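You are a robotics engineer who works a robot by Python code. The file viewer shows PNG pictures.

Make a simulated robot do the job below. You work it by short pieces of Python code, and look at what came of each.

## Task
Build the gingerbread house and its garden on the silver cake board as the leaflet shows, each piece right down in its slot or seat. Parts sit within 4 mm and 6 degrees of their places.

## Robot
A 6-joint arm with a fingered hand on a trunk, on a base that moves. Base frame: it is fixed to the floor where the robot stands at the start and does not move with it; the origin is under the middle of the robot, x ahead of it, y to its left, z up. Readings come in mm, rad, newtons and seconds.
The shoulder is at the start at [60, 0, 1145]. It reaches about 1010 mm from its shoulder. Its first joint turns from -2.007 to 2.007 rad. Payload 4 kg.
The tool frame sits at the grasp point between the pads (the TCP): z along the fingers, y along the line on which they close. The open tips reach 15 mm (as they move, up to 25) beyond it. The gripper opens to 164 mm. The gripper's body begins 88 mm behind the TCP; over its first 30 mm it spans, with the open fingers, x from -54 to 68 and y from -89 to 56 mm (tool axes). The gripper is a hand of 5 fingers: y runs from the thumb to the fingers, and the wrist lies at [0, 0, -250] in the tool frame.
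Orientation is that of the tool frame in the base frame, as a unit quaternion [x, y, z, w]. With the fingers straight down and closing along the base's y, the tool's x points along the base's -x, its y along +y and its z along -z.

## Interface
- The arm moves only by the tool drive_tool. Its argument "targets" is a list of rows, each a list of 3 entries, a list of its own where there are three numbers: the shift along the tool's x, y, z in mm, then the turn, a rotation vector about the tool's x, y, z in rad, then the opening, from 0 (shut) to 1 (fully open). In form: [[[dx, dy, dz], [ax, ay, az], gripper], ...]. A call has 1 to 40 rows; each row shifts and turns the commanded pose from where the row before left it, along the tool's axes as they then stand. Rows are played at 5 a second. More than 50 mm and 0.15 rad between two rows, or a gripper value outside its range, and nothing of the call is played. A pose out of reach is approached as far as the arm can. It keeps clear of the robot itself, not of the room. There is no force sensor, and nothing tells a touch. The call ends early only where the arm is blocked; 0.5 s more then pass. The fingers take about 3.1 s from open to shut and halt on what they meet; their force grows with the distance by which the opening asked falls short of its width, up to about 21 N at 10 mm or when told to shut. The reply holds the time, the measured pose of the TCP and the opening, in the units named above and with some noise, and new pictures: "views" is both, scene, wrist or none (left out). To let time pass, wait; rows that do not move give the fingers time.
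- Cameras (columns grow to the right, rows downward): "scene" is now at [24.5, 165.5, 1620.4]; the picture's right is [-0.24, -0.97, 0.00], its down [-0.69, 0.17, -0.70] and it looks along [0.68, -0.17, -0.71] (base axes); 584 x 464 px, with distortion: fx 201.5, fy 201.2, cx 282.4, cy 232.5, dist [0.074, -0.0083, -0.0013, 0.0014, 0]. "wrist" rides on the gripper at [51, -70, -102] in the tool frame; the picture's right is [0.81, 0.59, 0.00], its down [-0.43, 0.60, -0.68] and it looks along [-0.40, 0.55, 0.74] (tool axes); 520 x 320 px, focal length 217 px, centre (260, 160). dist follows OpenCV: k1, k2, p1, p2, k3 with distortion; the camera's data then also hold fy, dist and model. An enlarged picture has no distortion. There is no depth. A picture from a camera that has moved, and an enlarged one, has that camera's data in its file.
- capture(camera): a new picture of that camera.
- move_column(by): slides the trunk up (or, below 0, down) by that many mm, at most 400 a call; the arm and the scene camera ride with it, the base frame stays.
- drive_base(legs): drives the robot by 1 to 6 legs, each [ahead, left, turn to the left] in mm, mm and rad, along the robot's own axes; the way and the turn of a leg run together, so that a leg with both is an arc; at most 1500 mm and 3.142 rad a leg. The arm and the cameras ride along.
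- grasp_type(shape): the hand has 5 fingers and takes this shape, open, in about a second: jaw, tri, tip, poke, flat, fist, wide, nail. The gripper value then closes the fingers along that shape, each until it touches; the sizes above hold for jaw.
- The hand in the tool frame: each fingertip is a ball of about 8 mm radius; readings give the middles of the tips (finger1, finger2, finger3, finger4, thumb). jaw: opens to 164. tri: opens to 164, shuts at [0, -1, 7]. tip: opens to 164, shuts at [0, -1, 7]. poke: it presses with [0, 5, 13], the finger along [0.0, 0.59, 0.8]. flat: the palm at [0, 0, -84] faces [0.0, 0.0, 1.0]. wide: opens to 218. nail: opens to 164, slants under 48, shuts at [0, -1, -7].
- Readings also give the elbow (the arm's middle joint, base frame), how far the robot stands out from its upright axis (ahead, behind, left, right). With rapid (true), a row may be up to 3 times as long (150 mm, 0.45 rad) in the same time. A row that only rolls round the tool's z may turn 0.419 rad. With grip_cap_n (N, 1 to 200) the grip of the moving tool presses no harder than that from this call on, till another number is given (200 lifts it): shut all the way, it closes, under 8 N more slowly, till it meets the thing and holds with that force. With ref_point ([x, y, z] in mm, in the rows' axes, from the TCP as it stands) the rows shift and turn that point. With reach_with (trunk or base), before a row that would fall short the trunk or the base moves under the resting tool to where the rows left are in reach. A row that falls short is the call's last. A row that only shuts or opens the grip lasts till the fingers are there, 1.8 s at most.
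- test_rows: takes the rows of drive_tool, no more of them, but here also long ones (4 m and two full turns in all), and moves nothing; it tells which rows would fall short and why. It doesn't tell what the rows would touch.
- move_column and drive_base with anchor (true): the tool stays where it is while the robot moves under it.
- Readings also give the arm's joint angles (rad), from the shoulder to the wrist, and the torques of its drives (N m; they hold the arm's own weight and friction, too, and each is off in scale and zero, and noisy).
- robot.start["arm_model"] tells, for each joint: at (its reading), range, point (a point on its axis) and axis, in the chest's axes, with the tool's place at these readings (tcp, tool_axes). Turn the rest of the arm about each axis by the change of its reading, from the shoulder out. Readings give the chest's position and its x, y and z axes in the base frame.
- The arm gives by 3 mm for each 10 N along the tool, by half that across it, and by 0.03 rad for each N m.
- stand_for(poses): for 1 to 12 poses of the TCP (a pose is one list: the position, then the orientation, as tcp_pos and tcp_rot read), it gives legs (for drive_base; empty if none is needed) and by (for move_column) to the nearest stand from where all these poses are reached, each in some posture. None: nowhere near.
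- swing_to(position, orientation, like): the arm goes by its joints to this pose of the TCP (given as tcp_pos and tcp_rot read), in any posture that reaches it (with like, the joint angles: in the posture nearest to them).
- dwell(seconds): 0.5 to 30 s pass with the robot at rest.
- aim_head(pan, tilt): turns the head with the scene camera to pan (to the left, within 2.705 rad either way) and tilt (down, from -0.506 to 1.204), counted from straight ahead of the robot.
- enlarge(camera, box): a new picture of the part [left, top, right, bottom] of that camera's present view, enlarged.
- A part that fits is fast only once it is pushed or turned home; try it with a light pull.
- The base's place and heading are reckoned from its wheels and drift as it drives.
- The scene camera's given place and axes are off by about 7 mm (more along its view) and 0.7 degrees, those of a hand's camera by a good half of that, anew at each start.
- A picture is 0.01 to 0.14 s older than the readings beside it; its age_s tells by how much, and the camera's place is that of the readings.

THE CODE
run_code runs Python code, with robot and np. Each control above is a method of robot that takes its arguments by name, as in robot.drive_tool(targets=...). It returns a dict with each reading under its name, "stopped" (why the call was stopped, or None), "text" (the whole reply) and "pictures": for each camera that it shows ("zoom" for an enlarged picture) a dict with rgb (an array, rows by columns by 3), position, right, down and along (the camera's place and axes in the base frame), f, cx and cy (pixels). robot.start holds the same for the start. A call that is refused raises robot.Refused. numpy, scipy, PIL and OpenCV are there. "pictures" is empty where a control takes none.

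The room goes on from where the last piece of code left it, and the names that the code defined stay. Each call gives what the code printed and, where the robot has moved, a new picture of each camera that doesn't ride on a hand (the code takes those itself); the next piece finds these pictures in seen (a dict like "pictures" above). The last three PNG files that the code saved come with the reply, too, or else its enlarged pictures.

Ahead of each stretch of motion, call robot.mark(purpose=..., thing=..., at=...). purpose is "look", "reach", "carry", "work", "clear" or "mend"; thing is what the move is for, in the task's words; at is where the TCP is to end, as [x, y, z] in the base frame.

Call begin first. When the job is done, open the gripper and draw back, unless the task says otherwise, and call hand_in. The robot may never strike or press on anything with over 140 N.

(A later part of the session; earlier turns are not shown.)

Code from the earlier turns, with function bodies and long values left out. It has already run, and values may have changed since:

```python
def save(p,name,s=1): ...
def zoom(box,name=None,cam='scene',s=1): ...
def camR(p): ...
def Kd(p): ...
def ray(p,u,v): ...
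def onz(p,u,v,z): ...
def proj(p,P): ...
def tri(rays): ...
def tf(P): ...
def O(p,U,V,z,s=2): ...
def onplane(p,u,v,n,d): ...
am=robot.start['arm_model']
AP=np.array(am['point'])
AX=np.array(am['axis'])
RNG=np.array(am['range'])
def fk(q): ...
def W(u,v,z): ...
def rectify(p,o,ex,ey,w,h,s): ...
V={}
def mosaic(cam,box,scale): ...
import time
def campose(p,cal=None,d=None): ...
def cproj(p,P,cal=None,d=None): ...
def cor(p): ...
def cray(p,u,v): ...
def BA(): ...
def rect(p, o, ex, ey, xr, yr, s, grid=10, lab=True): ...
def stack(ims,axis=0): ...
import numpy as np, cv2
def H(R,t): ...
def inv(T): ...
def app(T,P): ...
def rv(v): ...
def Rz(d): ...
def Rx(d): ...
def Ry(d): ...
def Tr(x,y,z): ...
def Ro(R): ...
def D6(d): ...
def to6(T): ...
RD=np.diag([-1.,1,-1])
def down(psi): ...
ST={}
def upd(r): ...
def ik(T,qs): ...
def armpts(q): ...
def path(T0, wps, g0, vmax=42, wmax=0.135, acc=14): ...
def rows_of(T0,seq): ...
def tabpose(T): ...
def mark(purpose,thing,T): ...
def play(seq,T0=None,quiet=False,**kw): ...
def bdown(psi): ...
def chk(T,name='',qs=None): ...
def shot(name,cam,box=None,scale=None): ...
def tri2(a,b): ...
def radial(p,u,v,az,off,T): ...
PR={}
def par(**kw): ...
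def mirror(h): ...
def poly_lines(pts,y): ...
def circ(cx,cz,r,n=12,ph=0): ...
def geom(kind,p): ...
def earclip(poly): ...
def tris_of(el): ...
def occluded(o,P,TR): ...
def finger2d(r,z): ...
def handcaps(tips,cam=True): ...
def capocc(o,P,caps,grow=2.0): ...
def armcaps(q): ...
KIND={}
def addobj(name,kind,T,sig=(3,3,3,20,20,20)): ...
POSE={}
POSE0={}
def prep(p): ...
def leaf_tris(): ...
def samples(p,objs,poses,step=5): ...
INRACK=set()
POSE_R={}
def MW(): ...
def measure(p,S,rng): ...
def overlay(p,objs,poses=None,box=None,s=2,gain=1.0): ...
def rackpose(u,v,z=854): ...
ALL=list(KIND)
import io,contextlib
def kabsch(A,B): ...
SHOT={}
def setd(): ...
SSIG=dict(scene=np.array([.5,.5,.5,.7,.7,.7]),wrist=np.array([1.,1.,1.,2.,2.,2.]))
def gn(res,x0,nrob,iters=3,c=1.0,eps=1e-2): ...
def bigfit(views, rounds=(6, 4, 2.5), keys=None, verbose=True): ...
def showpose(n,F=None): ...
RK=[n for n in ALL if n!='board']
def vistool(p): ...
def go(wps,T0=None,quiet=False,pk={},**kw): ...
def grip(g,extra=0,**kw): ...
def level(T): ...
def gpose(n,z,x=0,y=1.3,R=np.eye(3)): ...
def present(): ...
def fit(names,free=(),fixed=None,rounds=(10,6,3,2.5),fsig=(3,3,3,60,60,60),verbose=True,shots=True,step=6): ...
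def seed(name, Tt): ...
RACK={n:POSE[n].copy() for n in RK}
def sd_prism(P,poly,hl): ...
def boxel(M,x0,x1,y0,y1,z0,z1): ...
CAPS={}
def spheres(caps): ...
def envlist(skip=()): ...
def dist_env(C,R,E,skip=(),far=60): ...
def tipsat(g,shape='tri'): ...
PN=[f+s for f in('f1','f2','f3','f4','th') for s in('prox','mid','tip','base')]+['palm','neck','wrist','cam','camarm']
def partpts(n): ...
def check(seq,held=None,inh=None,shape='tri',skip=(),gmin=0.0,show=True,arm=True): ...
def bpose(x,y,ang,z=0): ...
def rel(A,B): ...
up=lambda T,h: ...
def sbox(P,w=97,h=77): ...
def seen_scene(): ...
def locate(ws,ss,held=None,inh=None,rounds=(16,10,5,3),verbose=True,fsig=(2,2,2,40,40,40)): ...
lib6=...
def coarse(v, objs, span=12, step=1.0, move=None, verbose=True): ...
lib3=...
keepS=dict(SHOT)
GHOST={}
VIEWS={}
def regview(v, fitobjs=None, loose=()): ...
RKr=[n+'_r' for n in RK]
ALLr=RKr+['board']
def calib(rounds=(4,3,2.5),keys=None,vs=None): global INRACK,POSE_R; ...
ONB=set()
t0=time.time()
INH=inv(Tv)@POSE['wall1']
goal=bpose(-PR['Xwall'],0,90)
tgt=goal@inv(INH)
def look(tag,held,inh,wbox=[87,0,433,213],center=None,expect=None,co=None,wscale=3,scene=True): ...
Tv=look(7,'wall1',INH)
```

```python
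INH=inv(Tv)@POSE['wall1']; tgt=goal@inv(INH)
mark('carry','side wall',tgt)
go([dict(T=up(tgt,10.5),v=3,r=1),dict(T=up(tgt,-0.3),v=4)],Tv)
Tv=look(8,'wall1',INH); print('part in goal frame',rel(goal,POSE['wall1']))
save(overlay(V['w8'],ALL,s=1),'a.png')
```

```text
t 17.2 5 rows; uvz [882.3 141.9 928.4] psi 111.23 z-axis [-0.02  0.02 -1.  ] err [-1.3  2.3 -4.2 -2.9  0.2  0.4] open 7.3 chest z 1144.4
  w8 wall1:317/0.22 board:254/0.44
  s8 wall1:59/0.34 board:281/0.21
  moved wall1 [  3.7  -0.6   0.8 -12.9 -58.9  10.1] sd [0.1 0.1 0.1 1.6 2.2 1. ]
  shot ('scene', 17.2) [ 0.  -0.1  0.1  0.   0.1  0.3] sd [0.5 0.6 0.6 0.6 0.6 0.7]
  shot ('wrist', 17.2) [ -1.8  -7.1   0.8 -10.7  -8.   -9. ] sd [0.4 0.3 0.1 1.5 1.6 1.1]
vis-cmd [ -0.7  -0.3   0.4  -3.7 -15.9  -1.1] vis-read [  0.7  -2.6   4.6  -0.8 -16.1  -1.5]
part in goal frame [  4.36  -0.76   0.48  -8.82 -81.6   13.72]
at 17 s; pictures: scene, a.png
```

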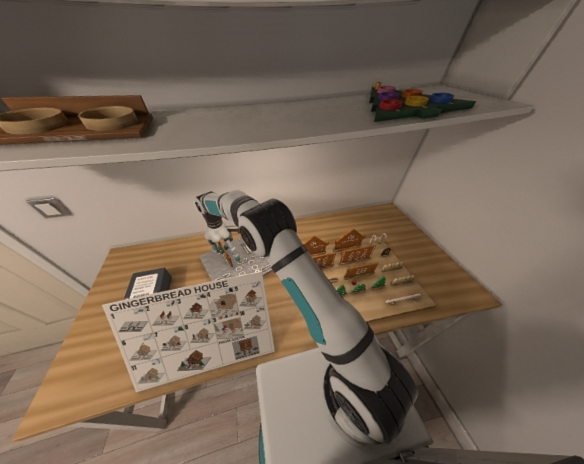

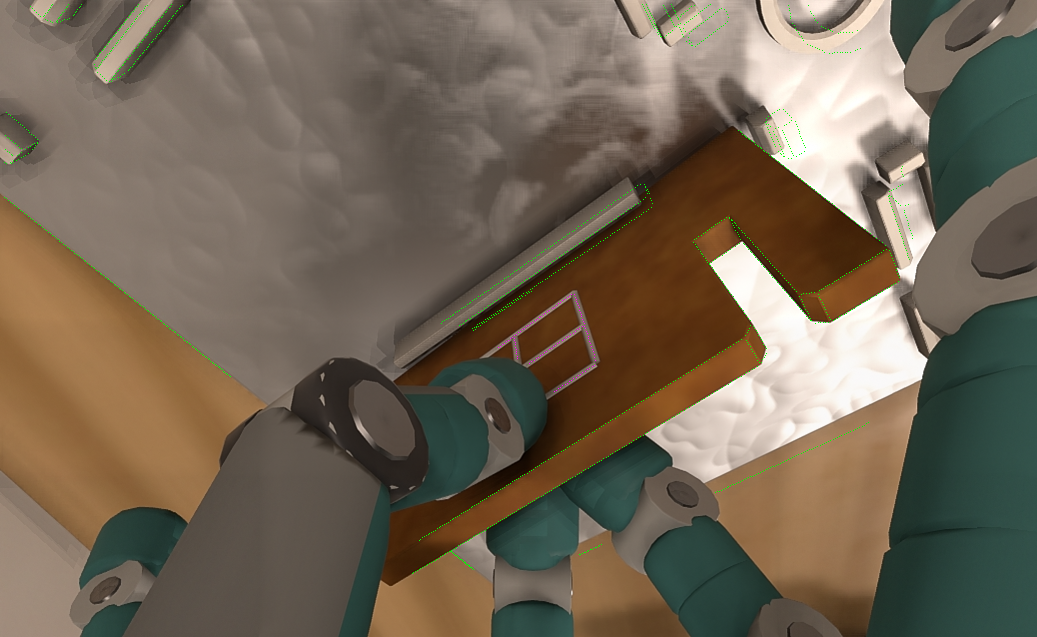

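```python
INH2=inv(vistool(V['w8']))@POSE['wall1']
SHOT[('wrist',V['w8']['pose'])]=np.array([0.3,-2.5,-3.1,0,0,0]); setd(); POSE['wall1']=vistool(V['w8'])@INH2
coarse('w8',['board'],span=6,step=0.75)
Tv=locate(['w8'],['s8'],'wall1',INH2,rounds=(6,4,3)); print('part in goal frame',rel(goal,POSE['wall1']))
print('ends',app(inv(goal)@POSE['wall1'],[[-PR['wL'],0,0],[PR['wL'],0,0]]))
save(overlay(V['w8'],ALL,s=1),'a.png'); save(overlay(V['s8'],ALL,box=[130,110,400,350],s=4),'b.png')
```

```text
coarse w8 [-0.75  0.    0.  ] score 0.0234, at zero 0.0171, next 0.0149
  w8 wall1:339/0.21 board:427/0.22
  s8 wall1:67/0.23 board:280/0.22
  moved wall1 [ 0.  -0.1  0.1  0.   0.2  0.2] sd [0.1 0.1 0.1 1.1 1.3 0.9]
  shot ('scene', 17.2) [-0.1 -0.1  0.1  0.1  0.2  0.2] sd [0.5 0.6 0.6 0.6 0.6 0.6]
  shot ('wrist', 17.2) [ 0.1 -2.9 -3.7 -3.1 -2.  -0.3] sd [0.2 0.2 0.1 0.9 0.7 0.4]
vis-cmd [ 2.   0.7 -5.1 -3.5 -3.1  1.3] vis-read [ 3.3 -1.6 -0.9 -0.6 -3.2  0.9]
part in goal frame [  0.92   0.13   6.09  -8.83 -68.62  11.83]
ends [[-66.23  -0.69   1.48]
 [ 68.06   0.94  10.7 ]]
at 17 s; pictures: a.png, b.png
```

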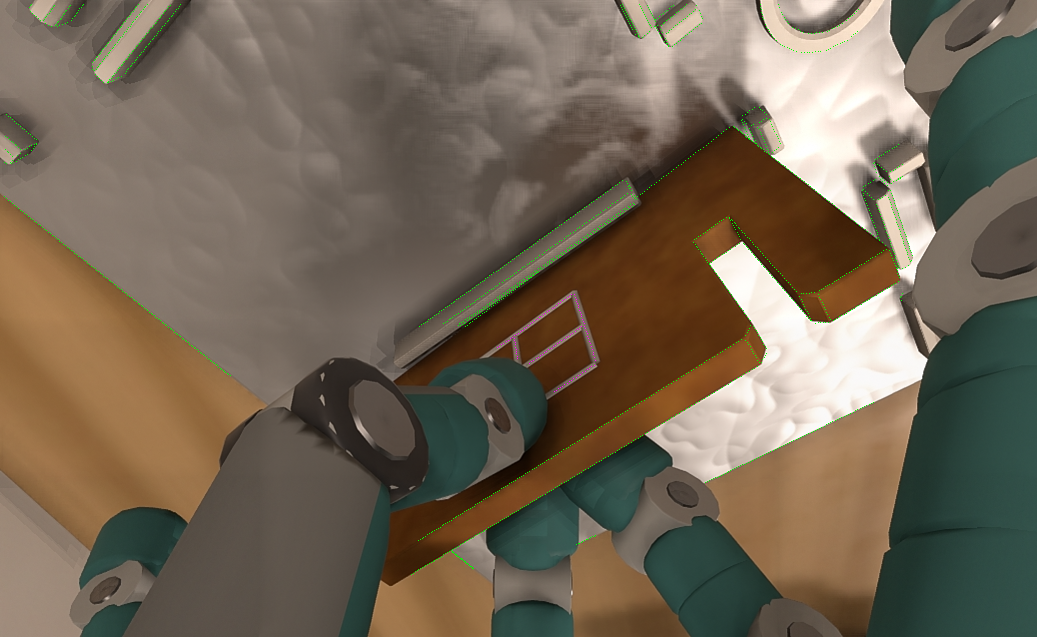

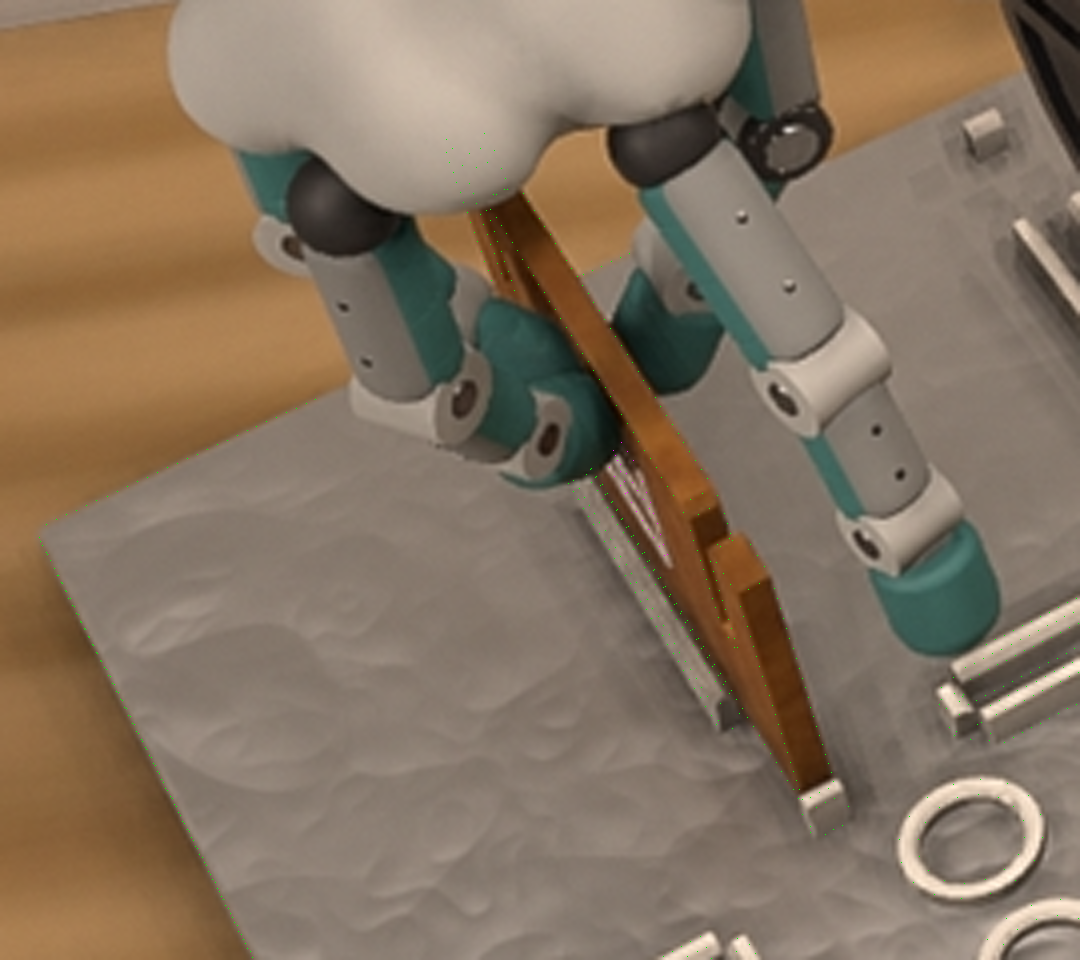

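```python
INH=inv(Tv)@POSE['wall1']
def about(P,R): return Tr(*P)@Ro(R)@Tr(*(-np.array(P,float)))
pw=goal@Tr(-0.8,0,2.5)@about([-PR['wL'],0,0],rv([0,-0.069,0]))
tgt=pw@inv(INH); print(rel(ST['C'],tgt))
mark('mend','side wall',tgt)
go([dict(T=tgt,v=3)])
Tv=look(9,'wall1',INH,co=['board']); print('part in goal frame',rel(goal,POSE['wall1']))
print('ends',app(inv(goal)@POSE['wall1'],[[-PR['wL'],0,0],[PR['wL'],0,0]]))
```

```text
[  3.91   0.    -6.13 -12.87  -3.6   12.74]
t 18.7 3 rows; uvz [880.7 139.4 930.7] psi 110.65 z-axis [-0.01  0.02 -1.  ] err [-2.8  0.6 -0.4  7.2 -1.4 -2.2] open 6.8 chest z 1144.2
  coarse w9 [0. 2. 0.] score 0.0235, at zero 0.0108, next 0.0152
  w9 wall1:329/0.21 board:442/0.21
  s9 wall1:58/0.19 board:305/0.21
  moved wall1 [ -0.4  -0.2  -0.5  -3.5  17.6 -15.7] sd [0.1 0.1 0.1 1.1 1.3 1. ]
  shot ('scene', 18.7) [-0.1 -0.1  0.1  0.1  0.3  0.3] sd [0.5 0.6 0.6 0.6 0.6 0.6]
  shot ('wrist', 18.7) [ 0.2 -1.7 -1.4 -2.5 -0.8 -2.1] sd [0.2 0.2 0.1 0.8 0.6 0.4]
vis-cmd [ 0.1  0.5  0.   3.2 -3.  -2.9] vis-read [ 2.9 -0.1  0.4 -4.1 -1.6 -0.7]
part in goal frame [ -1.22   0.08   6.57  -6.08 -54.49 -12.84]
ends [[-68.42   0.93   2.9 ]
 [ 65.98  -0.77  10.24]]
at 19 s; pictures: scene, 147_zoom.png, 148_zoom.png, 150_zoom.png
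```

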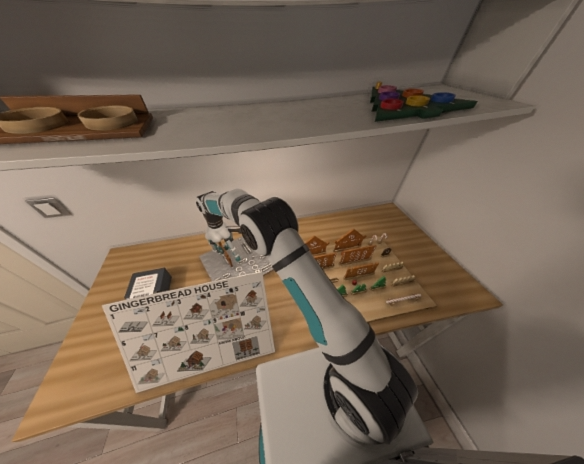

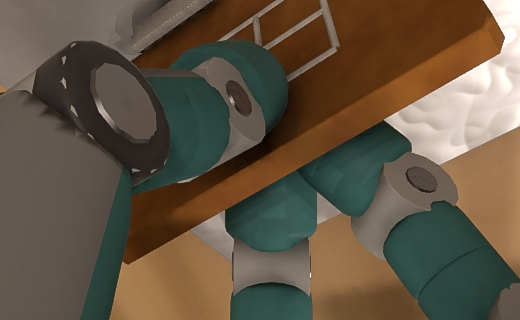

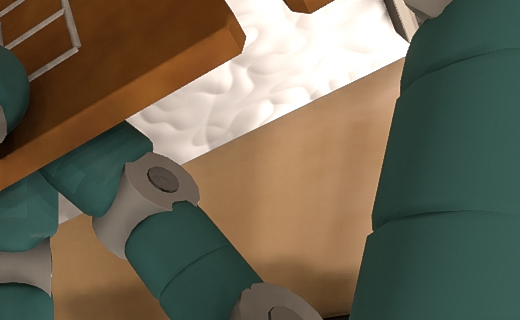

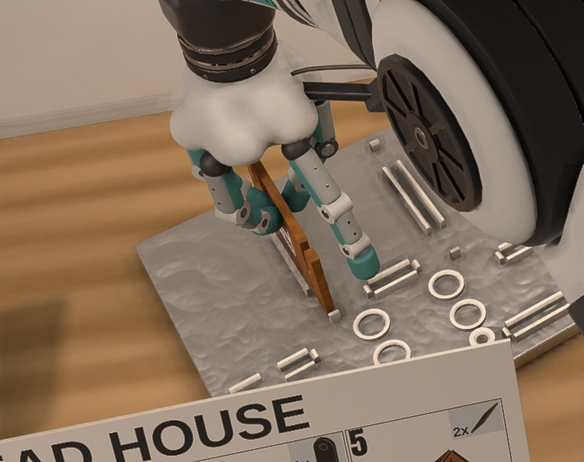

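```python
INH=inv(Tv)@POSE['wall1']
t1=goal@Tr(-0.9,0,2.5)@inv(INH); tgt=goal@Tr(-0.7,0,0)@inv(INH)
mark('carry','side wall',tgt)
go([dict(T=t1,v=4,r=1),dict(T=tgt,v=3)],Tv)
Tv=look(10,'wall1',INH,co=['board']); print('part in goal frame',rel(goal,POSE['wall1']))
print('ends',app(inv(goal)@POSE['wall1'],[[-PR['wL'],0,0],[PR['wL'],0,0]]))
save(overlay(V['w10'],ALL,s=1),'a.png')
```

```text
t 20.1 6 rows; uvz [883.2 139.4 924.4] psi 111.21 z-axis [-0.07  0.01 -1.  ] err [-1.1 -0.4 -0.8 -2.6 -0.3  1.9] open 6.8 chest z 1144.2
  coarse w10 [0. 3. 0.] score 0.0218, at zero 0.0075, next 0.0148
  w10 wall1:328/0.18 board:493/0.23
  s10 wall1:67/0.21 board:291/0.20
  moved wall1 [ 0.2  0.4 -0.1  5.5 -3.  -7. ] sd [0.1 0.1 0.1 1.1 1.2 0.9]
  shot ('scene', 20.1) [ 0.  -0.   0.1  0.1  0.3  0.3] sd [0.5 0.6 0.6 0.6 0.6 0.6]
  shot ('wrist', 20.1) [ 0.9 -1.9 -2.7 -0.6 -1.   0.9] sd [0.1 0.1 0.  0.8 0.6 0.4]
vis-cmd [ 1.1 -0.7 -1.9 -7.6 -1.6  4.1] vis-read [ 2.2 -0.3 -1.2 -4.9 -1.3  2.2]
part in goal frame [ -1.39   0.1    1.9   12.84  -4.53 -11.61]
ends [[-68.7    0.89   1.6 ]
 [ 65.91  -0.68   2.2 ]]
at 20 s; pictures: scene, a.png
```

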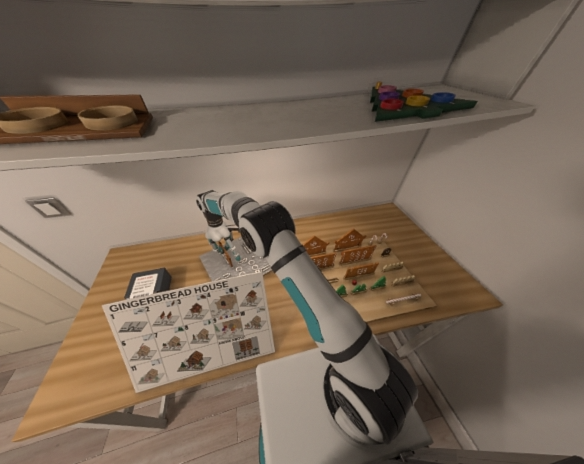

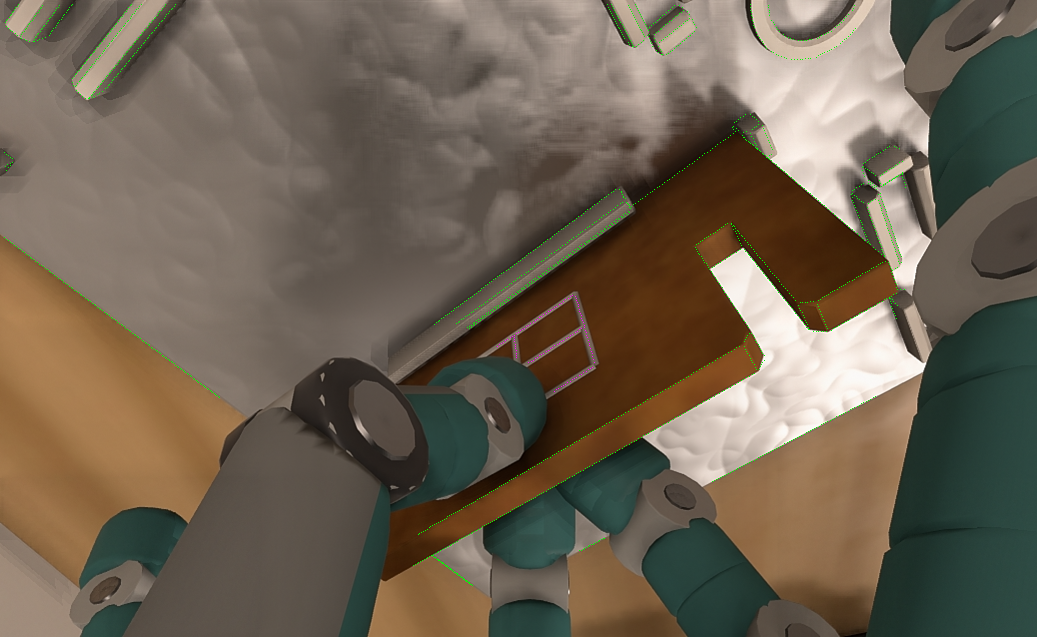

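```python
def tiny(): save(np.zeros((8,8,3),np.uint8),'a.png')
regview('w10',['wall1','board'],loose=['wall1']); regview('s10',['wall1','board'],loose=['wall1'])
POSE['wall1']=goal@Tr(-1,0,0)
G=gpose('wall2',PR['wH']-6,y=0)
T0=ST['C'].copy()
wps=[dict(T=up(T0,45),r=25,g=0.22),dict(T=H(down(70),W(800,10,1025)),r=80),dict(T=H(down(15),W(670,-300,1025)),r=80),dict(T=G@Tr(0,0,-60),r=35),dict(T=G,v=18)]
seq=path(T0,wps,0.22); check(seq); tiny()
```

```text
0 [882 139 938] f3tip/wall1 9; arm/- 99; j2 -0.78 UNREACHED
1 [880 137 962] f3tip/wall1 20; arm/- 99; j2 -0.76 UNREACHED
2 [869 118 978] f3tip/wall1 31; arm/- 99; j2 -0.77 UNREACHED
3 [854  95 988] f3tip/wall1 42; arm/- 99; j2 -0.81 UNREACHED
4 [838  71 999] f2tip/wall1 55; arm/- 99; j2 -0.86 UNREACHED
5 [ 823   46 1009] f1prox/- 60; arm/- 99; j2 -0.92 UNREACHED
6 [ 808   19 1017] f1prox/- 60; arm/- 99; j2 -0.98 UNREACHED
7 [ 792  -12 1022] f1prox/- 60; arm/- 99; j2 -1.04 UNREACHED
8 [ 776  -47 1025] f1prox/- 60; arm/- 99; j2 -1.10 UNREACHED
9 [ 760  -85 1025] f1prox/- 60; arm/- 99; j2 -1.16 UNREACHED
10 [ 744 -123 1025] f4tip/gable1 49; arm/- 99; j2 -1.21 UNREACHED
11 [ 728 -162 1025] f4tip/gable1 50; arm/- 99; j2 -1.25 UNREACHED
12 [ 712 -200 1025] f1prox/- 60; arm/- 99; j2 -1.28 UNREACHED
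13 [ 696 -239 1025] f1prox/- 60; arm/- 99; j2 -1.31 UNREACHED
14 [ 681 -277 1023] f1prox/- 60; arm/- 99; j2 -1.32 UNREACHED
15 [ 670 -316 1016] f1prox/- 60; arm/- 99; j2 -1.33 UNREACHED
16 [ 663 -355 1005] f3tip/roof2 58; arm/- 99; j2 -1.32 UNREACHED
17 [ 657 -393  991] f3mid/roof2 51; arm/- 99; j2 -1.31 UNREACHED
18 [ 655 -414  977] f2tip/wall2 41; arm/- 99; j2 -1.30 UNREACHED
19 [ 654 -421  964] f2tip/wall2 29; arm/- 99; j2 -1.30 UNREACHED
20 [ 653 -424  949] f3tip/wall2 16; arm/- 99; j2 -1.31 UNREACHED
21 [ 653 -425  931] f2tip/wall2 9; arm/- 99; j2 -1.32 UNREACHED
22 [ 653 -425  920] f2tip/wall2 9; arm/- 99; j2 -1.33 UNREACHED
at 20 s; pictures: a.png
```

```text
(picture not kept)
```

```python
_T0=np.eye(4); _T0[:3,:3]=np.array(am['tool_axes']).T; _T0[:3,3]=am['tcp']; _q0=np.array(am['at']); _AX=AX/np.maximum(np.linalg.norm(AX,axis=1),1e-9)[:,None]; _AP=AP.copy()
def fk(q):
    T=np.eye(4); pts=[]
    for i in range(7):
        pts.append(T[:3,:3]@_AP[i]+T[:3,3])
        if i==2: continue
        R=rv(_AX[i]*(q[i]-_q0[i])); T=T@H(R,_AP[i]-R@_AP[i])
    return T@_T0,np.array(pts)
def check(seq,held=None,inh=None,shape='tri',skip=(),gmin=0.0,show=False,arm=True,ends=(0,0)):
    skip=tuple(skip)+((held,) if held else ()); E=envlist(skip); q=ST['q']; hp=partpts(held) if held else None; A=[];B=[];J=[];Pp=[]
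    for k,(T,g) in enumerate(seq):
        C,R,L=spheres(handcaps(tipsat(max(g,gmin),shape))); d,w=dist_env(app(T,C),R,E,skip); i=d.argmin(); A.append((d[i],'%s/%s'%(PN[L[i]],w[i])))
        if arm:
            q,e=ik(T,q); C,R,L=spheres(armcaps(q)); d,w=dist_env(C,R,E,skip,far=99); i=d.argmin(); mg=np.minimum(q-RNG[:,0],RNG[:,1]-q); mg[2]=9
            B.append((d[i],w[i])); J.append((mg.min() if e<1 else -9,'j%d'%(mg.argmin()+1)))
        if held:
            d,w=dist_env(app(T@inh,hp[0]),hp[1],E,skip); i=d.argmin(); Pp.append((d[i],w[i]))
    for nm,L in (('hand',A),('arm',B),('joint',J),('part',Pp)):
        if not L: continue
        runs=[]
        for k,(d,w) in enumerate(L):
            if w.endswith('-'): continue
            if runs and runs[-1][2]==w: runs[-1]=min(runs[-1],(d,k,w))
            else: runs.append((d,k,w))
        print(nm,len(seq),'rows:',', '.join(('%s %.2f@%d' if nm=='joint' else '%s %.0f@%d')%(w,d,k) for d,k,w in runs if d<(35 if nm!='arm' else 70)))
check(seq)
mark('clear','side wall',up(ST['C'],45))
grip(0.2)
p=shot('w11','wrist',[87,0,433,213],3); p=shot('s11','scene',sbox(app(ST['C'],[0,0,35])),6)
seed('w11',ST['C']); fit(['w11','s11'],free=['wall1'],rounds=(10,6,3,2.5),fsig=(2,2,2,30,30,30)); print(rel(goal,POSE['wall1']))
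tiny()
```

```text
hand 23 rows: f3tip/wall1 9@0, f2tip/wall2 29@19, f3tip/wall2 16@20, f2tip/wall2 9@21
arm 23 rows: shelf 47@3
joint 23 rows: j6 0.19@1, j2 0.41@14, j4 0.45@16
t 21.6 open 31.5 tips [[14.7, 18.7, 7.2], [-14.2, 19.0, 7.4], [0.5, -25.1, 7.6]] 
  w11 wall1:416/0.21 board:603/0.27
  s11 wall1:64/0.20 board:277/0.21
  moved wall1 [ -0.4   0.2   1.6   2.2  -0.8 -10.2] sd [0.1 0.1 0.1 1.1 1.1 0.8]
  shot ('scene', 21.6) [-0.  -0.   0.1  0.1  0.2  0.2] sd [0.5 0.6 0.6 0.6 0.6 0.6]
  shot ('wrist', 21.6) [ 1.2 -1.8 -3.5 -2.5  0.1  0.1] sd [0.1 0.1 0.  0.7 0.4 0.3]
[ -1.41   0.21   1.57   2.2   -0.85 -10.19]
at 22 s; pictures: scene, a.png
```

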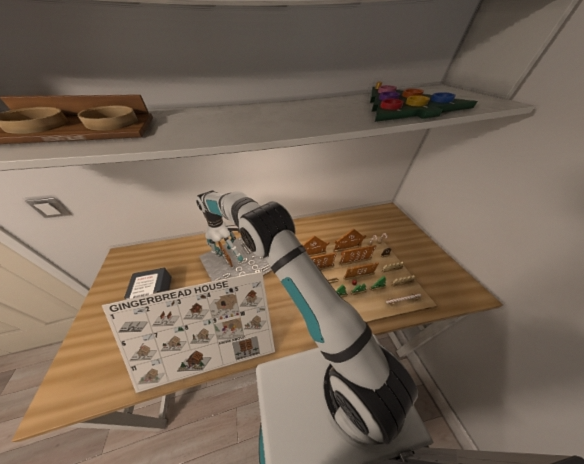

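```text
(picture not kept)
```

```python
mark('reach','side wall',G)
go(wps)
POSE['wall1']=goal@Tr(-1.4,0.2,0)@Ro(Rz(-0.55))
regview('w11',['wall1','board']); regview('s11',['wall1','board'])
shot('w12','wrist',[87,0,433,213],3); shot('s12','scene',sbox(app(POSE['board'],[0,-40,20])),6)
seed('w12',ST['C']); coarse('w12',['wall2','roof2','tt2','tb2'],span=7)
Tv=locate(['w12'],['s12'],rounds=(6,4,3)); print('grasp offset',rel(G,Tv))
regview('w12',RK); regview('s12',['wall1','board'])
lib3=lib3.replace("                if n in rk: r.append(","                if n.endswith('_b') and KIND[n]!='roof' and 'board' in po: r.append([(inv(po['board'])@po[n])[2,3]/0.03])\n                if n in rk: r.append(")
lib3=lib3.replace("if '@' not in n: r.append","if '@' not in n and not(n.endswith('_b') and KIND[n]=='roof'): r.append")
keepS=dict(SHOT); keepG=dict(SSIG); exec(lib3); SHOT.update(keepS); open('lib3.py','w').write(lib3)
SSIG['wrist']=np.array([1.2,1.2,1.2,2.,2.,2.]); sdp=calib(rounds=(5,3,2.5)); SSIG['wrist']=np.array([2.,2.,2.,3.,3.,3.])
print({k:round(float(PR[k]),2) for k in 't rt wL wH wd ws sw wc ra rb rh rc rcv rsw Xwall Iwall Rwall Ydoor gs gH gd bt hgum'.split()})
goal=bpose(-PR['Xwall'],0,90); print(rel(goal,GHOST['wall1_b'][1]), rel(goal,GHOST['wall1@16.0'][1]) if 'wall1@16.0' in GHOST else '')
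save(overlay(V['w11'],ALL,poses=dict(POSE,wall1=GHOST['wall1_b'][1]),box=[560,0,940,260],s=3,gain=1.3),'a.png')
```

```text
t 27.3 23 rows; uvz [ 654.  -423.5  918. ] psi -0.13 z-axis [ 0. -0. -1.] err [ 1.   0.8  1.7 -2.8 -0.3  2.6] open 33.8 chest z 1143.3
  coarse w12 [ 0. -2.  1.] score 0.0208, at zero 0.0099, next 0.0161
  w12 wall2:333/0.15 roof1:21/1.00 roof2:147/0.27 tb2:35/0.66 tt2:126/0.46
  s12 wall1:65/0.42 board:716/0.20
  shot ('scene', 27.3) [-0.2  0.2  0.   0.2  0.2  0. ] sd [0.5 0.5 0.3 0.5 0.5 0.4]
  shot ('wrist', 27.3) [-0.7  0.1 -0.4 -0.2 -0.   0.5] sd [0.1 0.1 0.  0.5 0.5 0.4]
vis-cmd [ 1.8 -0.   0.9 -3.5 -2.4  4.2] vis-read [ 0.8 -0.8 -0.8 -0.7 -2.1  1.7]
grasp offset [ 1.77 -0.    0.91 -3.53 -2.37  4.23]
5  s0_r1:982/0.14 s0_r2:631/0.17 s0_r3:655/0.15 s1_rackL:900/0.14 s1_rackR:606/0.16 w3:734/0.20 s3:406/0.17 w4:560/0.19 w2:1190/0.19 s1_board:683/0.21 s0_b:360/0.35 w0_b:341/0.27 w6:745/0.23 s6:416/0.27 w10:718/0.24 s10:342/0.24 w11:872/0.27 s11:324/0.26 w12:570/0.20 s12:728/0.22
3  s0_r1:978/0.14 s0_r2:611/0.17 s0_r3:643/0.14 s1_rackL:891/0.13 s1_rackR:591/0.16 w3:739/0.18 s3:419/0.15 w4:562/0.19 w2:1215/0.19 s1_board:690/0.21 s0_b:337/0.29 w0_b:349/0.26 w6:725/0.23 s6:433/0.28 w10:690/0.22 s10:358/0.24 w11:893/0.26 s11:345/0.26 w12:580/0.18 s12:726/0.21
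2.5  s0_r1:983/0.14 s0_r2:612/0.17 s0_r3:637/0.14 s1_rackL:890/0.13 s1_rackR:596/0.16 w3:743/0.18 s3:419/0.15 w4:564/0.19 w2:1212/0.19 s1_board:668/0.20 s0_b:316/0.29 w0_b:342/0.27 w6:714/0.23 s6:420/0.27 w10:687/0.22 s10:352/0.23 w11:888/0.26 s11:341/0.25 w12:574/0.17 s12:707/0.21
CAL {'scene': array([ -7.09,  -4.35,  -4.63,  -1.98, -10.2 ,   7.41]), 'wrist': array([-1.21, -1.48,  1.01, -1.06,  0.53,  0.06]), 'base': array([2.56, 0.56, 1.32])} sd [0.97 1.94 2.04 0.72 1.28 1.25 0.6  1.77 1.89 0.84 1.32 1.4  0.72 0.82 0.79]
('scene', 0) [ 0.12 -0.25 -0.55 -0.24  0.12 -0.16]
('scene', 3.2) [-0.    0.28  0.02  0.12 -0.24  0.11]
('scene', 7.1) [-0.   -0.06  0.21  0.01 -0.24  0.08]
('scene', 15.2) [-0.04 -0.03  0.14 -0.02  0.06  0.15]
('scene', 20.1) [ 0.04 -0.04  0.06  0.05  0.15  0.05]
('scene', 21.6) [-0.06  0.02  0.07  0.08  0.04 -0.18]
('scene', 27.3) [-0.13  0.04  0.03  0.    0.04 -0.01]
('wrist', 0) [-0.86  1.01  0.58  0.75 -2.75  0.6 ]
('wrist', 3.2) [-0.17  2.19  2.96  0.14  0.79  1.17]
('wrist', 7.1) [ 0.76 -0.29  0.97 -0.74  0.64 -0.98]
('wrist', 8.4) [-1.02 -1.38 -0.14  1.43 -1.45 -1.82]
('wrist', 15.2) [ 0.53  0.19 -0.93 -0.58  2.38 -0.48]
('wrist', 20.1) [ 0.47 -1.07 -1.09 -0.12 -0.24  1.15]
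('wrist', 21.6) [ 0.73 -0.92 -1.9  -2.    0.99  0.57]
('wrist', 27.3) [-0.62  0.03 -0.28  0.95 -0.28 -0.21]
{'t': 6.74, 'rt': 6.84, 'wL': 67.38, 'wH': 74.65, 'wd': 36.61, 'ws': 49.7, 'sw': 4.1, 'wc': 1.88, 'ra': 3.99, 'rb': 8.18, 'rh': 9.23, 'rc': 1.45, 'rcv': 1.94, 'rsw': 3.9, 'Xwall': 51.72, 'Iwall': 68.12, 'Rwall': 39.38, 'Ydoor': -64.91, 'gs': 51.81, 'gH': 136.72, 'gd': 37.37, 'bt': 12.39, 'hgum': 4.94}
[ -1.44   0.5    0.09   3.01   0.67 -10.26]
at 27 s; pictures: scene, a.png
```

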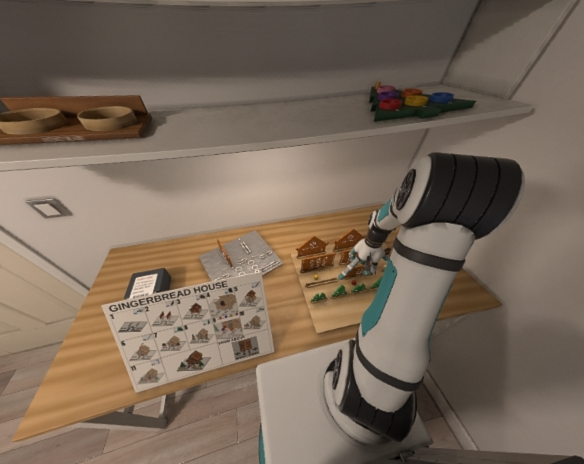

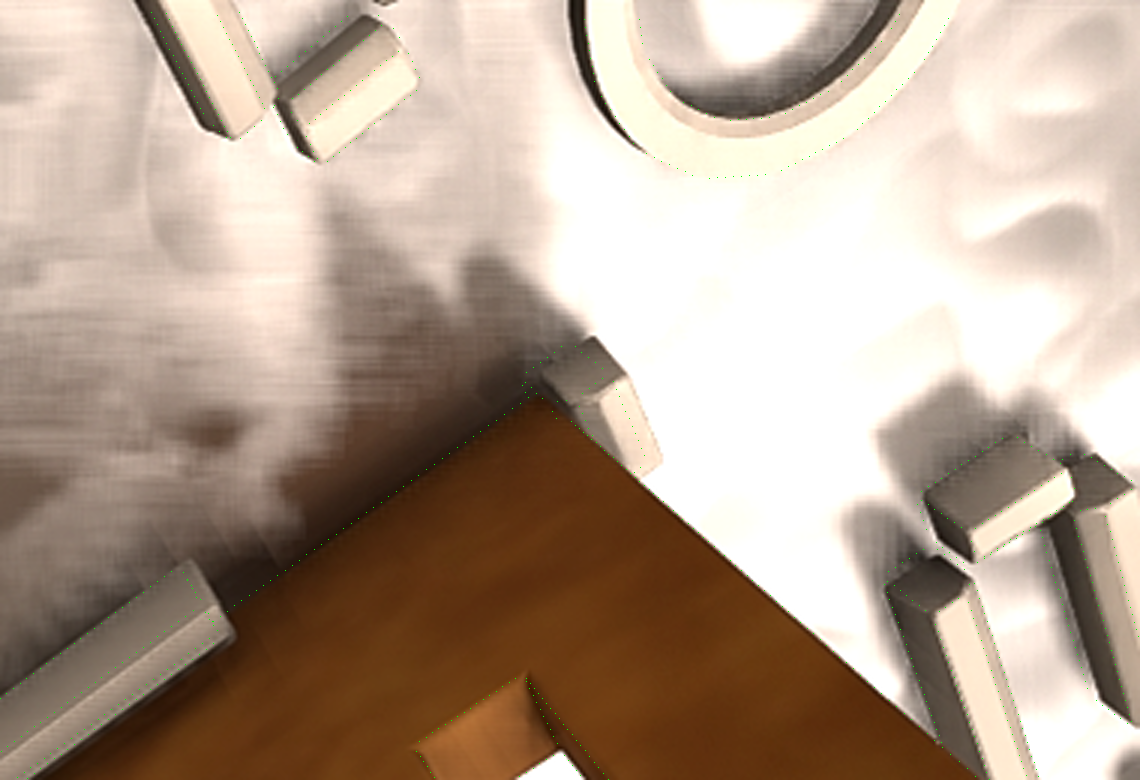

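```python
lib3=lib3.replace("if n.endswith('_b') and KIND[n]!='roof' and 'board' in po:","if False:").replace("-4)/1.0]","-5)/2.0]")
keepS=dict(SHOT); exec(lib3); SHOT.update(keepS); open('lib3.py','w').write(lib3)
SSIG['wrist']=np.array([1.2,1.2,1.2,2.,2.,2.])
with contextlib.redirect_stdout(io.StringIO()) as f_: sdp=calib(rounds=(4,3,2.5))
print('\n'.join(f_.getvalue().split('\n')[2:4])); SSIG['wrist']=np.array([2.,2.,2.,3.,3.,3.])
print({k:round(float(PR[k]),2) for k in 't rt wL wH wd ws sw wc ra rb rh rc rcv rsw Xwall Iwall Rwall Ydoor gs gH gd bt hgum'.split()})
goal=bpose(-PR['Xwall'],0,90); print(rel(goal,GHOST['wall1_b'][1])); showpose('wall2'); showpose('board')
def crop(p,P,w,h,s,gain=1.0):
    u,v=cproj(p,P)[0]; l,t=int(max(u-w/2,0)),int(max(v-h/2,0))
    return cv2.resize(np.clip(p['rgb'][t:t+h,l:l+w]*gain,0,255).astype(np.uint8),None,fx=s,fy=s,interpolation=cv2.INTER_CUBIC)
a=crop(V['s6'],app(GHOST['wall1@15.2'][1],[-67,0,5]),50,50,10,1.3); b=crop(V['s12'],app(GHOST['wall1_b'][1],[-60,0,5]),50,50,10,1.3)
save(stack([a,b],1),'a.png')
```

```text
2.5  s0_r1:979/0.13 s0_r2:612/0.16 s0_r3:635/0.14 s1_rackL:888/0.13 s1_rackR:592/0.15 w3:741/0.19 s3:411/0.15 w4:565/0.19 w2:1208/0.18 s1_board:665/0.21 s0_b:317/0.30 w0_b:347/0.22 w6:738/0.19 s6:405/0.24 w10:694/0.19 s10:333/0.21 w11:885/0.25 s11:326/0.22 w12:574/0.18 s12:704/0.20
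CAL {'scene': array([ -6.09,  -4.35,  -5.  ,  -2.  , -11.22,   7.82]), 'wrist': array([-1.39, -1.58,  1.32, -0.91,  0.34, -0.07]), 'base': array([2.44, 0.48, 1.43])} sd [0.97 1.94 2.04 0.72 1.27 1.25 0.6  1.77 1.89 0.84 1.31 1.4  0.72 0.82 0.78]
{'t': 6.77, 'rt': 6.85, 'wL': 67.34, 'wH': 73.61, 'wd': 35.75, 'ws': 49.68, 'sw': 4.1, 'wc': 1.88, 'ra': 4.0, 'rb': 8.2, 'rh': 9.44, 'rc': 1.46, 'rcv': 1.94, 'rsw': 3.91, 'Xwall': 51.88, 'Iwall': 68.25, 'Rwall': 39.42, 'Ydoor': -65.17, 'gs': 51.82, 'gH': 135.91, 'gd': 36.79, 'bt': 12.37, 'hgum': 5.1}
[ -1.63   0.07   1.87   0.7    0.11 -10.26]
wall2 [ 653.25 -423.63  850.88] yaw,rx,ry [-89.94  -0.06   0.03]
board [899.86  91.6  857.24] yaw,rx,ry [-68.35   0.11   0.07]
at 27 s; pictures: a.png
```

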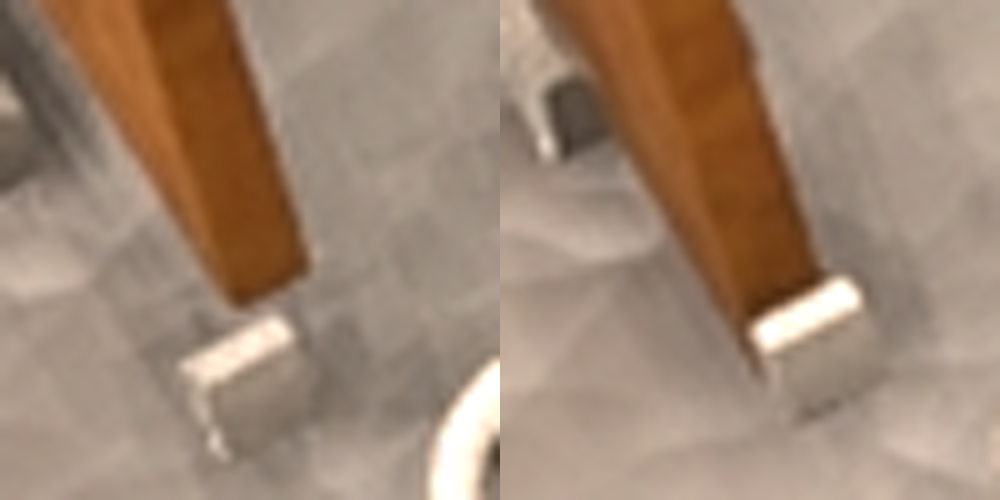

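```python
def ocrop(v,P,w,h,s,gain=1.0,poses=None,objs=None):
    p=V[v]; u,vv=cproj(p,P)[0]; l,t=int(max(u-w/2,0)),int(max(vv-h/2,0)); poses=poses or POSE
    im=cv2.resize(np.clip(p['rgb'][t:t+h,l:l+w]*gain,0,255).astype(np.uint8),None,fx=s,fy=s,interpolation=cv2.INTER_CUBIC)
    S=samples(p,objs or list(poses),poses,step=2.0)
    for x in S:
        a,b=int((x[9]-l)*s),int((x[10]-t)*s)
        if 0<=a<im.shape[1]-1 and 0<=b<im.shape[0]-1: im[b:b+2,a:a+2]=(255,0,255) if x[3] else (0,200,0)
    return im
B=POSE['board']; ps=dict(POSE,wall1=GHOST['wall1_b'][1]); ps6=dict(POSE,wall1=GHOST['wall1@15.2'][1])
a=ocrop('w6',app(B,[51.8,70,5]),80,80,5,poses=ps6); b=ocrop('w11',app(B,[-51.8,-70,5]),80,80,5,poses=ps); c=ocrop('w11',app(B,[45,36,5]),80,80,5,poses=ps)
d=ocrop('w11',app(B,[-45,-36,5]),80,80,5,poses=ps); e=ocrop('w11',app(B,[-20,-65,5]),80,80,5,poses=ps); f=ocrop('w11',app(B,[-80,-92,5]),80,80,5,poses=ps)
save(stack([stack([a,b,c],1),stack([d,e,f],1)]),'a.png')
```

```text
at 27 s; pictures: a.png
```

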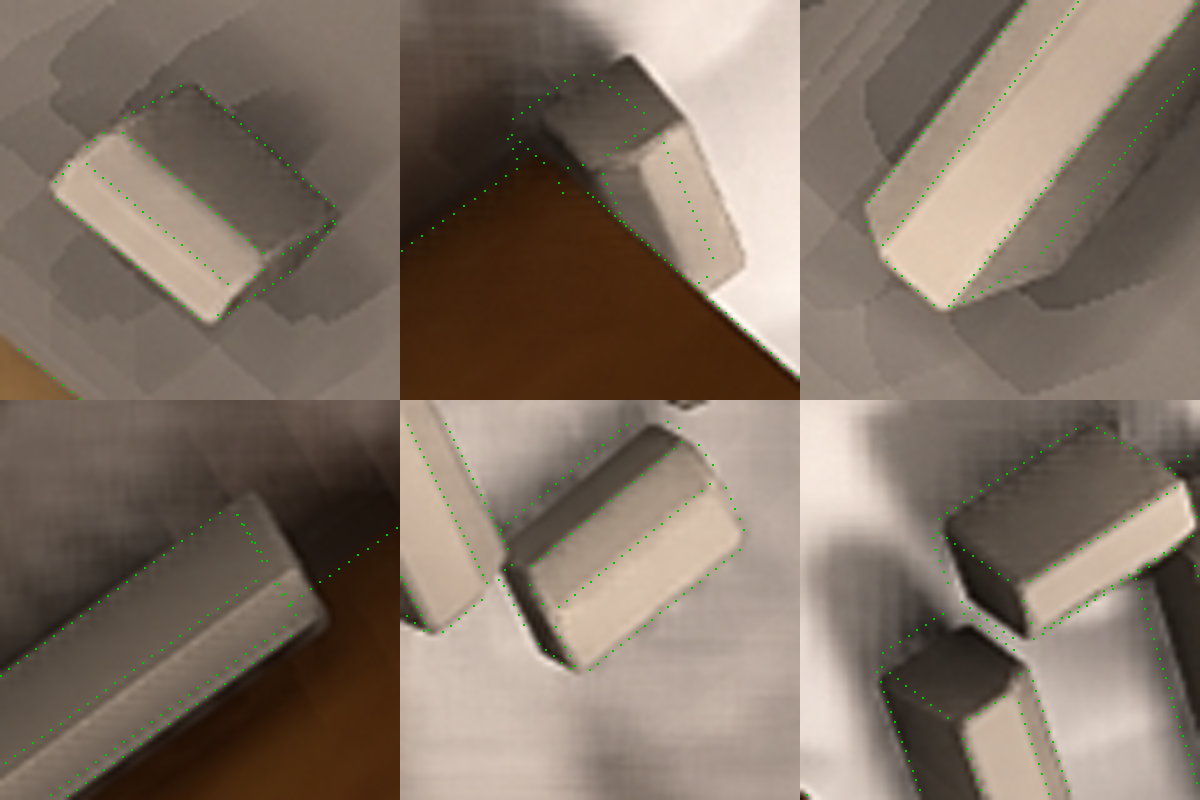

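```python
POSE['board']=POSE['board']@Tr(0,-0.9,1.5)
for k in ('Ydoor','Ytree','Yfence','Ygum1','Ygum2','Ycane','by0','by1'): par(**{k:(PR[k]+0.7,1)})
par(Iwall=(69.0,.7),Rwall=(40.2,.7),rh=(8.0,.3),hgum=(4.0,.5),hcane=(15.5,1),rc=(1.6,.4),rcv=(1.8,.4),bt=(12,1))
lib3=lib3.replace("M[v]=measure(V[v],S,rng)","M[v]=measure(V[v],S,rng*(1.5 if V[v]['cam']=='wrist' else 1))")
keepS=dict(SHOT); exec(lib3); SHOT.update(keepS)
def recal(rounds=(4,3,2.5),keys=None,vs=None):
    SSIG['wrist']=np.array([1.2,1.2,1.2,2.,2.,2.])
    try:
        with contextlib.redirect_stdout(io.StringIO()) as f_: sdp=calib(rounds=rounds,keys=keys,vs=vs)
    finally: SSIG['wrist']=np.array([2.,2.,2.,3.,3.,3.])
    print('\n'.join(f_.getvalue().split('\n')[len(rounds)-1:len(rounds)+1]))
def pp(s): print({k:round(float(PR[k]),2) for k in s.split()})
recal((5,4,3,3,2))
pp('t rt wL wH wd ws sw wc ra rb rh rc rcv rsw Xwall Iwall Rwall Ydoor Idoor dL Itree Ifence fL gs gH gd bt hgum')
goal=bpose(-PR['Xwall'],0,90); print(rel(goal,GHOST['wall1_b'][1])); showpose('wall2'); showpose('board')
B=POSE['board']; ps=dict(POSE,wall1=GHOST['wall1_b'][1]); ps6=dict(POSE,wall1=GHOST['wall1@15.2'][1])
a=ocrop('w6',app(B,[51.8,70,5]),80,80,5,poses=ps6); b=ocrop('w11',app(B,[-51.8,-70,5]),80,80,5,poses=ps); c=ocrop('w11',app(B,[45,36,5]),80,80,5,poses=ps)
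d=ocrop('w11',app(B,[-45,-36,5]),80,80,5,poses=ps); e=ocrop('w11',app(B,[-20,-65,5]),80,80,5,poses=ps); f=ocrop('w11',app(B,[-80,-92,5]),80,80,5,poses=ps)
save(stack([stack([a,b,c],1),stack([d,e,f],1)]),'a.png')
```

```text
2  s0_r1:977/0.13 s0_r2:609/0.16 s0_r3:632/0.13 s1_rackL:884/0.13 s1_rackR:586/0.15 w3:739/0.19 s3:407/0.15 w4:564/0.17 w2:1198/0.18 s1_board:662/0.20 s0_b:298/0.23 w0_b:345/0.22 w6:742/0.20 s6:404/0.24 w10:709/0.19 s10:340/0.22 w11:904/0.22 s11:321/0.21 w12:576/0.18 s12:704/0.18
CAL {'scene': array([ -5.74,  -3.79,  -5.41,  -1.38, -11.62,   7.84]), 'wrist': array([-1.58, -1.54,  1.05, -1.21,  1.  , -0.09]), 'base': array([2.3 , 0.21, 1.57])} sd [0.97 1.94 2.03 0.72 1.28 1.25 0.6  1.77 1.89 0.84 1.31 1.4  0.72 0.82 0.79]
{'t': 6.78, 'rt': 6.85, 'wL': 67.4, 'wH': 73.57, 'wd': 35.7, 'ws': 49.71, 'sw': 4.11, 'wc': 1.89, 'ra': 4.01, 'rb': 8.2, 'rh': 9.04, 'rc': 1.46, 'rcv': 1.94, 'rsw': 3.91, 'Xwall': 52.23, 'Iwall': 69.1, 'Rwall': 40.1, 'Ydoor': -64.6, 'Idoor': 18.49, 'dL': 17.27, 'Itree': 30.55, 'Ifence': 45.57, 'fL': 44.24, 'gs': 51.87, 'gH': 135.95, 'gd': 36.9, 'bt': 12.42, 'hgum': 4.77}
[ -0.97  -0.5    1.71   0.35   0.07 -11.11]
wall2 [ 653.24 -423.71  850.99] yaw,rx,ry [-89.91  -0.05   0.05]
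board [899.29  91.65 857.57] yaw,rx,ry [-68.31   0.07   0.07]
at 27 s; pictures: a.png
```

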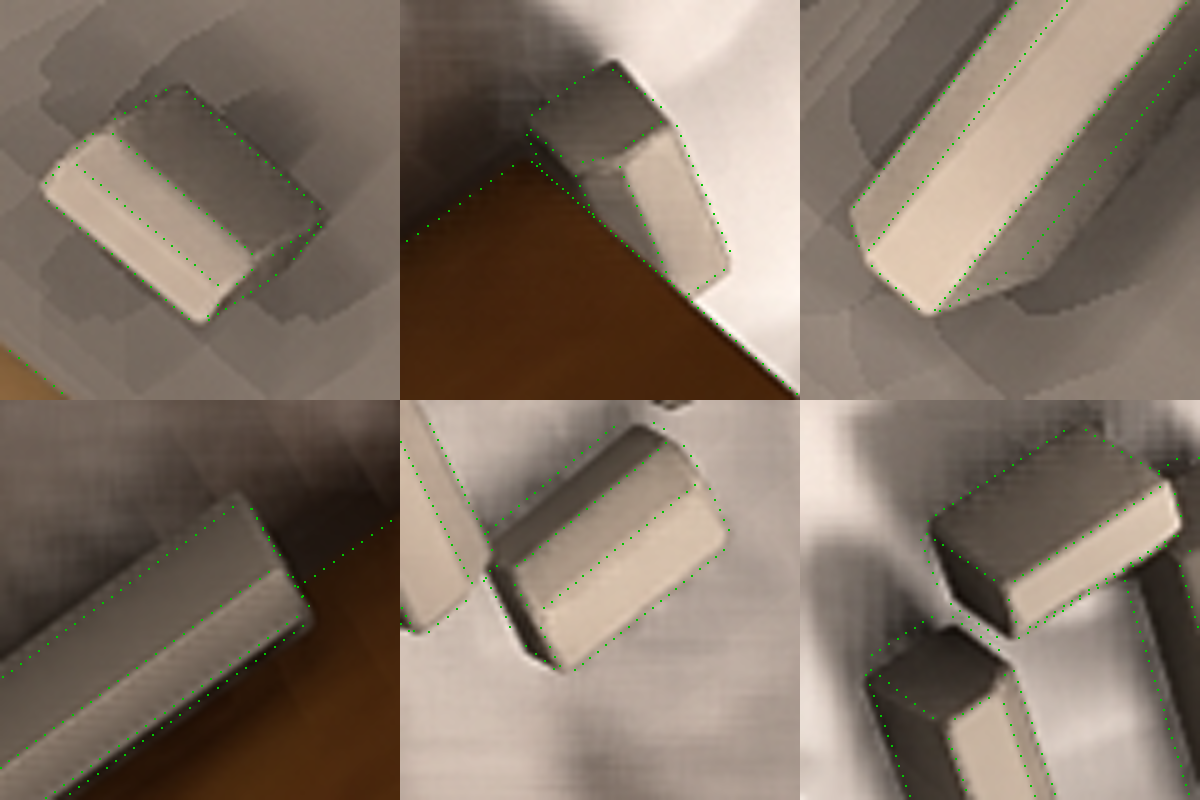

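```python
src=open('lib2.py').read()
g0=src.index('def geom(');g1=src.index('def earclip(')
gsrc=src[g0:g1]
gsrc=gsrc.replace("def bar(M,inner,half): el","def bar(M,inner,half,h): el").replace("def slot(x,y,ang,spans,inner):","def slot(x,y,ang,spans,inner,h):").replace("@Tr(0,m,0),a,hl)","@Tr(0,m,0),a,hl,h)").replace("inner,p['rsw'])","inner,p['rsw'],h)")
gsrc=gsrc.replace("p['Idoor'])","p['Idoor'],p['rhd'])").replace("p['Iwall'])","p['Iwall'],p['rh'])").replace("p['Itree'])","p['Itree'],p['rht'])").replace("p['Ifence'])","p['Ifence'],p['rhf'])")
gsrc=gsrc.replace("side=[(p['tL'],0),(p['tx1']","side=[(p['tL'],0),(p['tL'],p['tz0']),(p['tx1']")
exec(gsrc)
par(rh=(9.5,1),rhd=(7.5,1),rht=(7.5,1),rhf=(7.5,1),tL=(29.7,.5),tz0=(10,2),hgum=(4,1))
POSE['board']=POSE['board']@Tr(0,0,0.8)
recal((5,4,3,3,2,2))
pp('t rt wL wH wd ws sw wc ra rb rh rhd rht rhf rc rcv rsw Xwall Iwall Rwall Ydoor Idoor dL Itree Ifence fL gs gH gd bt hgum tL tz0')
goal=bpose(-PR['Xwall'],0,90); print(rel(goal,GHOST['wall1_b'][1])); showpose('wall2'); showpose('board')
B=POSE['board']; ps=dict(POSE,wall1=GHOST['wall1_b'][1]); ps6=dict(POSE,wall1=GHOST['wall1@15.2'][1])
a=ocrop('w6',app(B,[51.8,70,5]),80,80,5,poses=ps6); b=ocrop('w11',app(B,[-51.8,-70,5]),80,80,5,poses=ps); c=ocrop('w11',app(B,[45,36,5]),80,80,5,poses=ps)
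d=ocrop('w11',app(B,[-45,-36,5]),80,80,5,poses=ps); e=ocrop('w11',app(B,[-20,-65,5]),80,80,5,poses=ps); f=ocrop('w11',app(B,[-80,-92,5]),80,80,5,poses=ps)
save(stack([stack([a,b,c],1),stack([d,e,f],1)]),'a.png')
```

```text
2  s0_r1:969/0.12 s0_r2:602/0.15 s0_r3:619/0.12 s1_rackL:887/0.13 s1_rackR:590/0.15 w3:749/0.19 s3:404/0.14 w4:575/0.18 w2:1197/0.17 s1_board:667/0.18 s0_b:291/0.11 w0_b:328/0.20 w6:756/0.17 s6:411/0.22 w10:714/0.17 s10:343/0.22 w11:896/0.20 s11:330/0.21 w12:583/0.19 s12:707/0.19
CAL {'scene': array([ -5.62,  -3.71,  -6.17,  -1.04, -11.42,   8.57]), 'wrist': array([-1.96, -1.49,  1.05, -1.26,  0.66,  0.16]), 'base': array([ 2.79, -0.14,  1.84])} sd [0.96 1.94 2.02 0.72 1.27 1.25 0.6  1.77 1.89 0.83 1.32 1.4  0.72 0.82 0.78]
{'t': 6.78, 'rt': 6.86, 'wL': 67.41, 'wH': 73.65, 'wd': 35.77, 'ws': 49.72, 'sw': 4.11, 'wc': 1.89, 'ra': 4.01, 'rb': 8.18, 'rh': 10.78, 'rhd': 8.71, 'rht': 8.77, 'rhf': 8.44, 'rc': 1.45, 'rcv': 1.88, 'rsw': 3.9, 'Xwall': 51.8, 'Iwall': 68.46, 'Rwall': 39.74, 'Ydoor': -64.22, 'Idoor': 18.75, 'dL': 17.29, 'Itree': 30.64, 'Ifence': 45.73, 'fL': 44.27, 'gs': 51.89, 'gH': 136.05, 'gd': 36.9, 'bt': 12.44, 'hgum': 4.67, 'tL': 29.9, 'tz0': 12.76}
[ -0.58   0.13   1.84   0.45  -0.16 -10.88]
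wall2 [ 653.02 -424.12  851.03] yaw,rx,ry [-89.95  -0.03   0.05]
board [899.61  91.4  857.4 ] yaw,rx,ry [-68.36   0.01   0.05]
at 27 s; pictures: a.png
```

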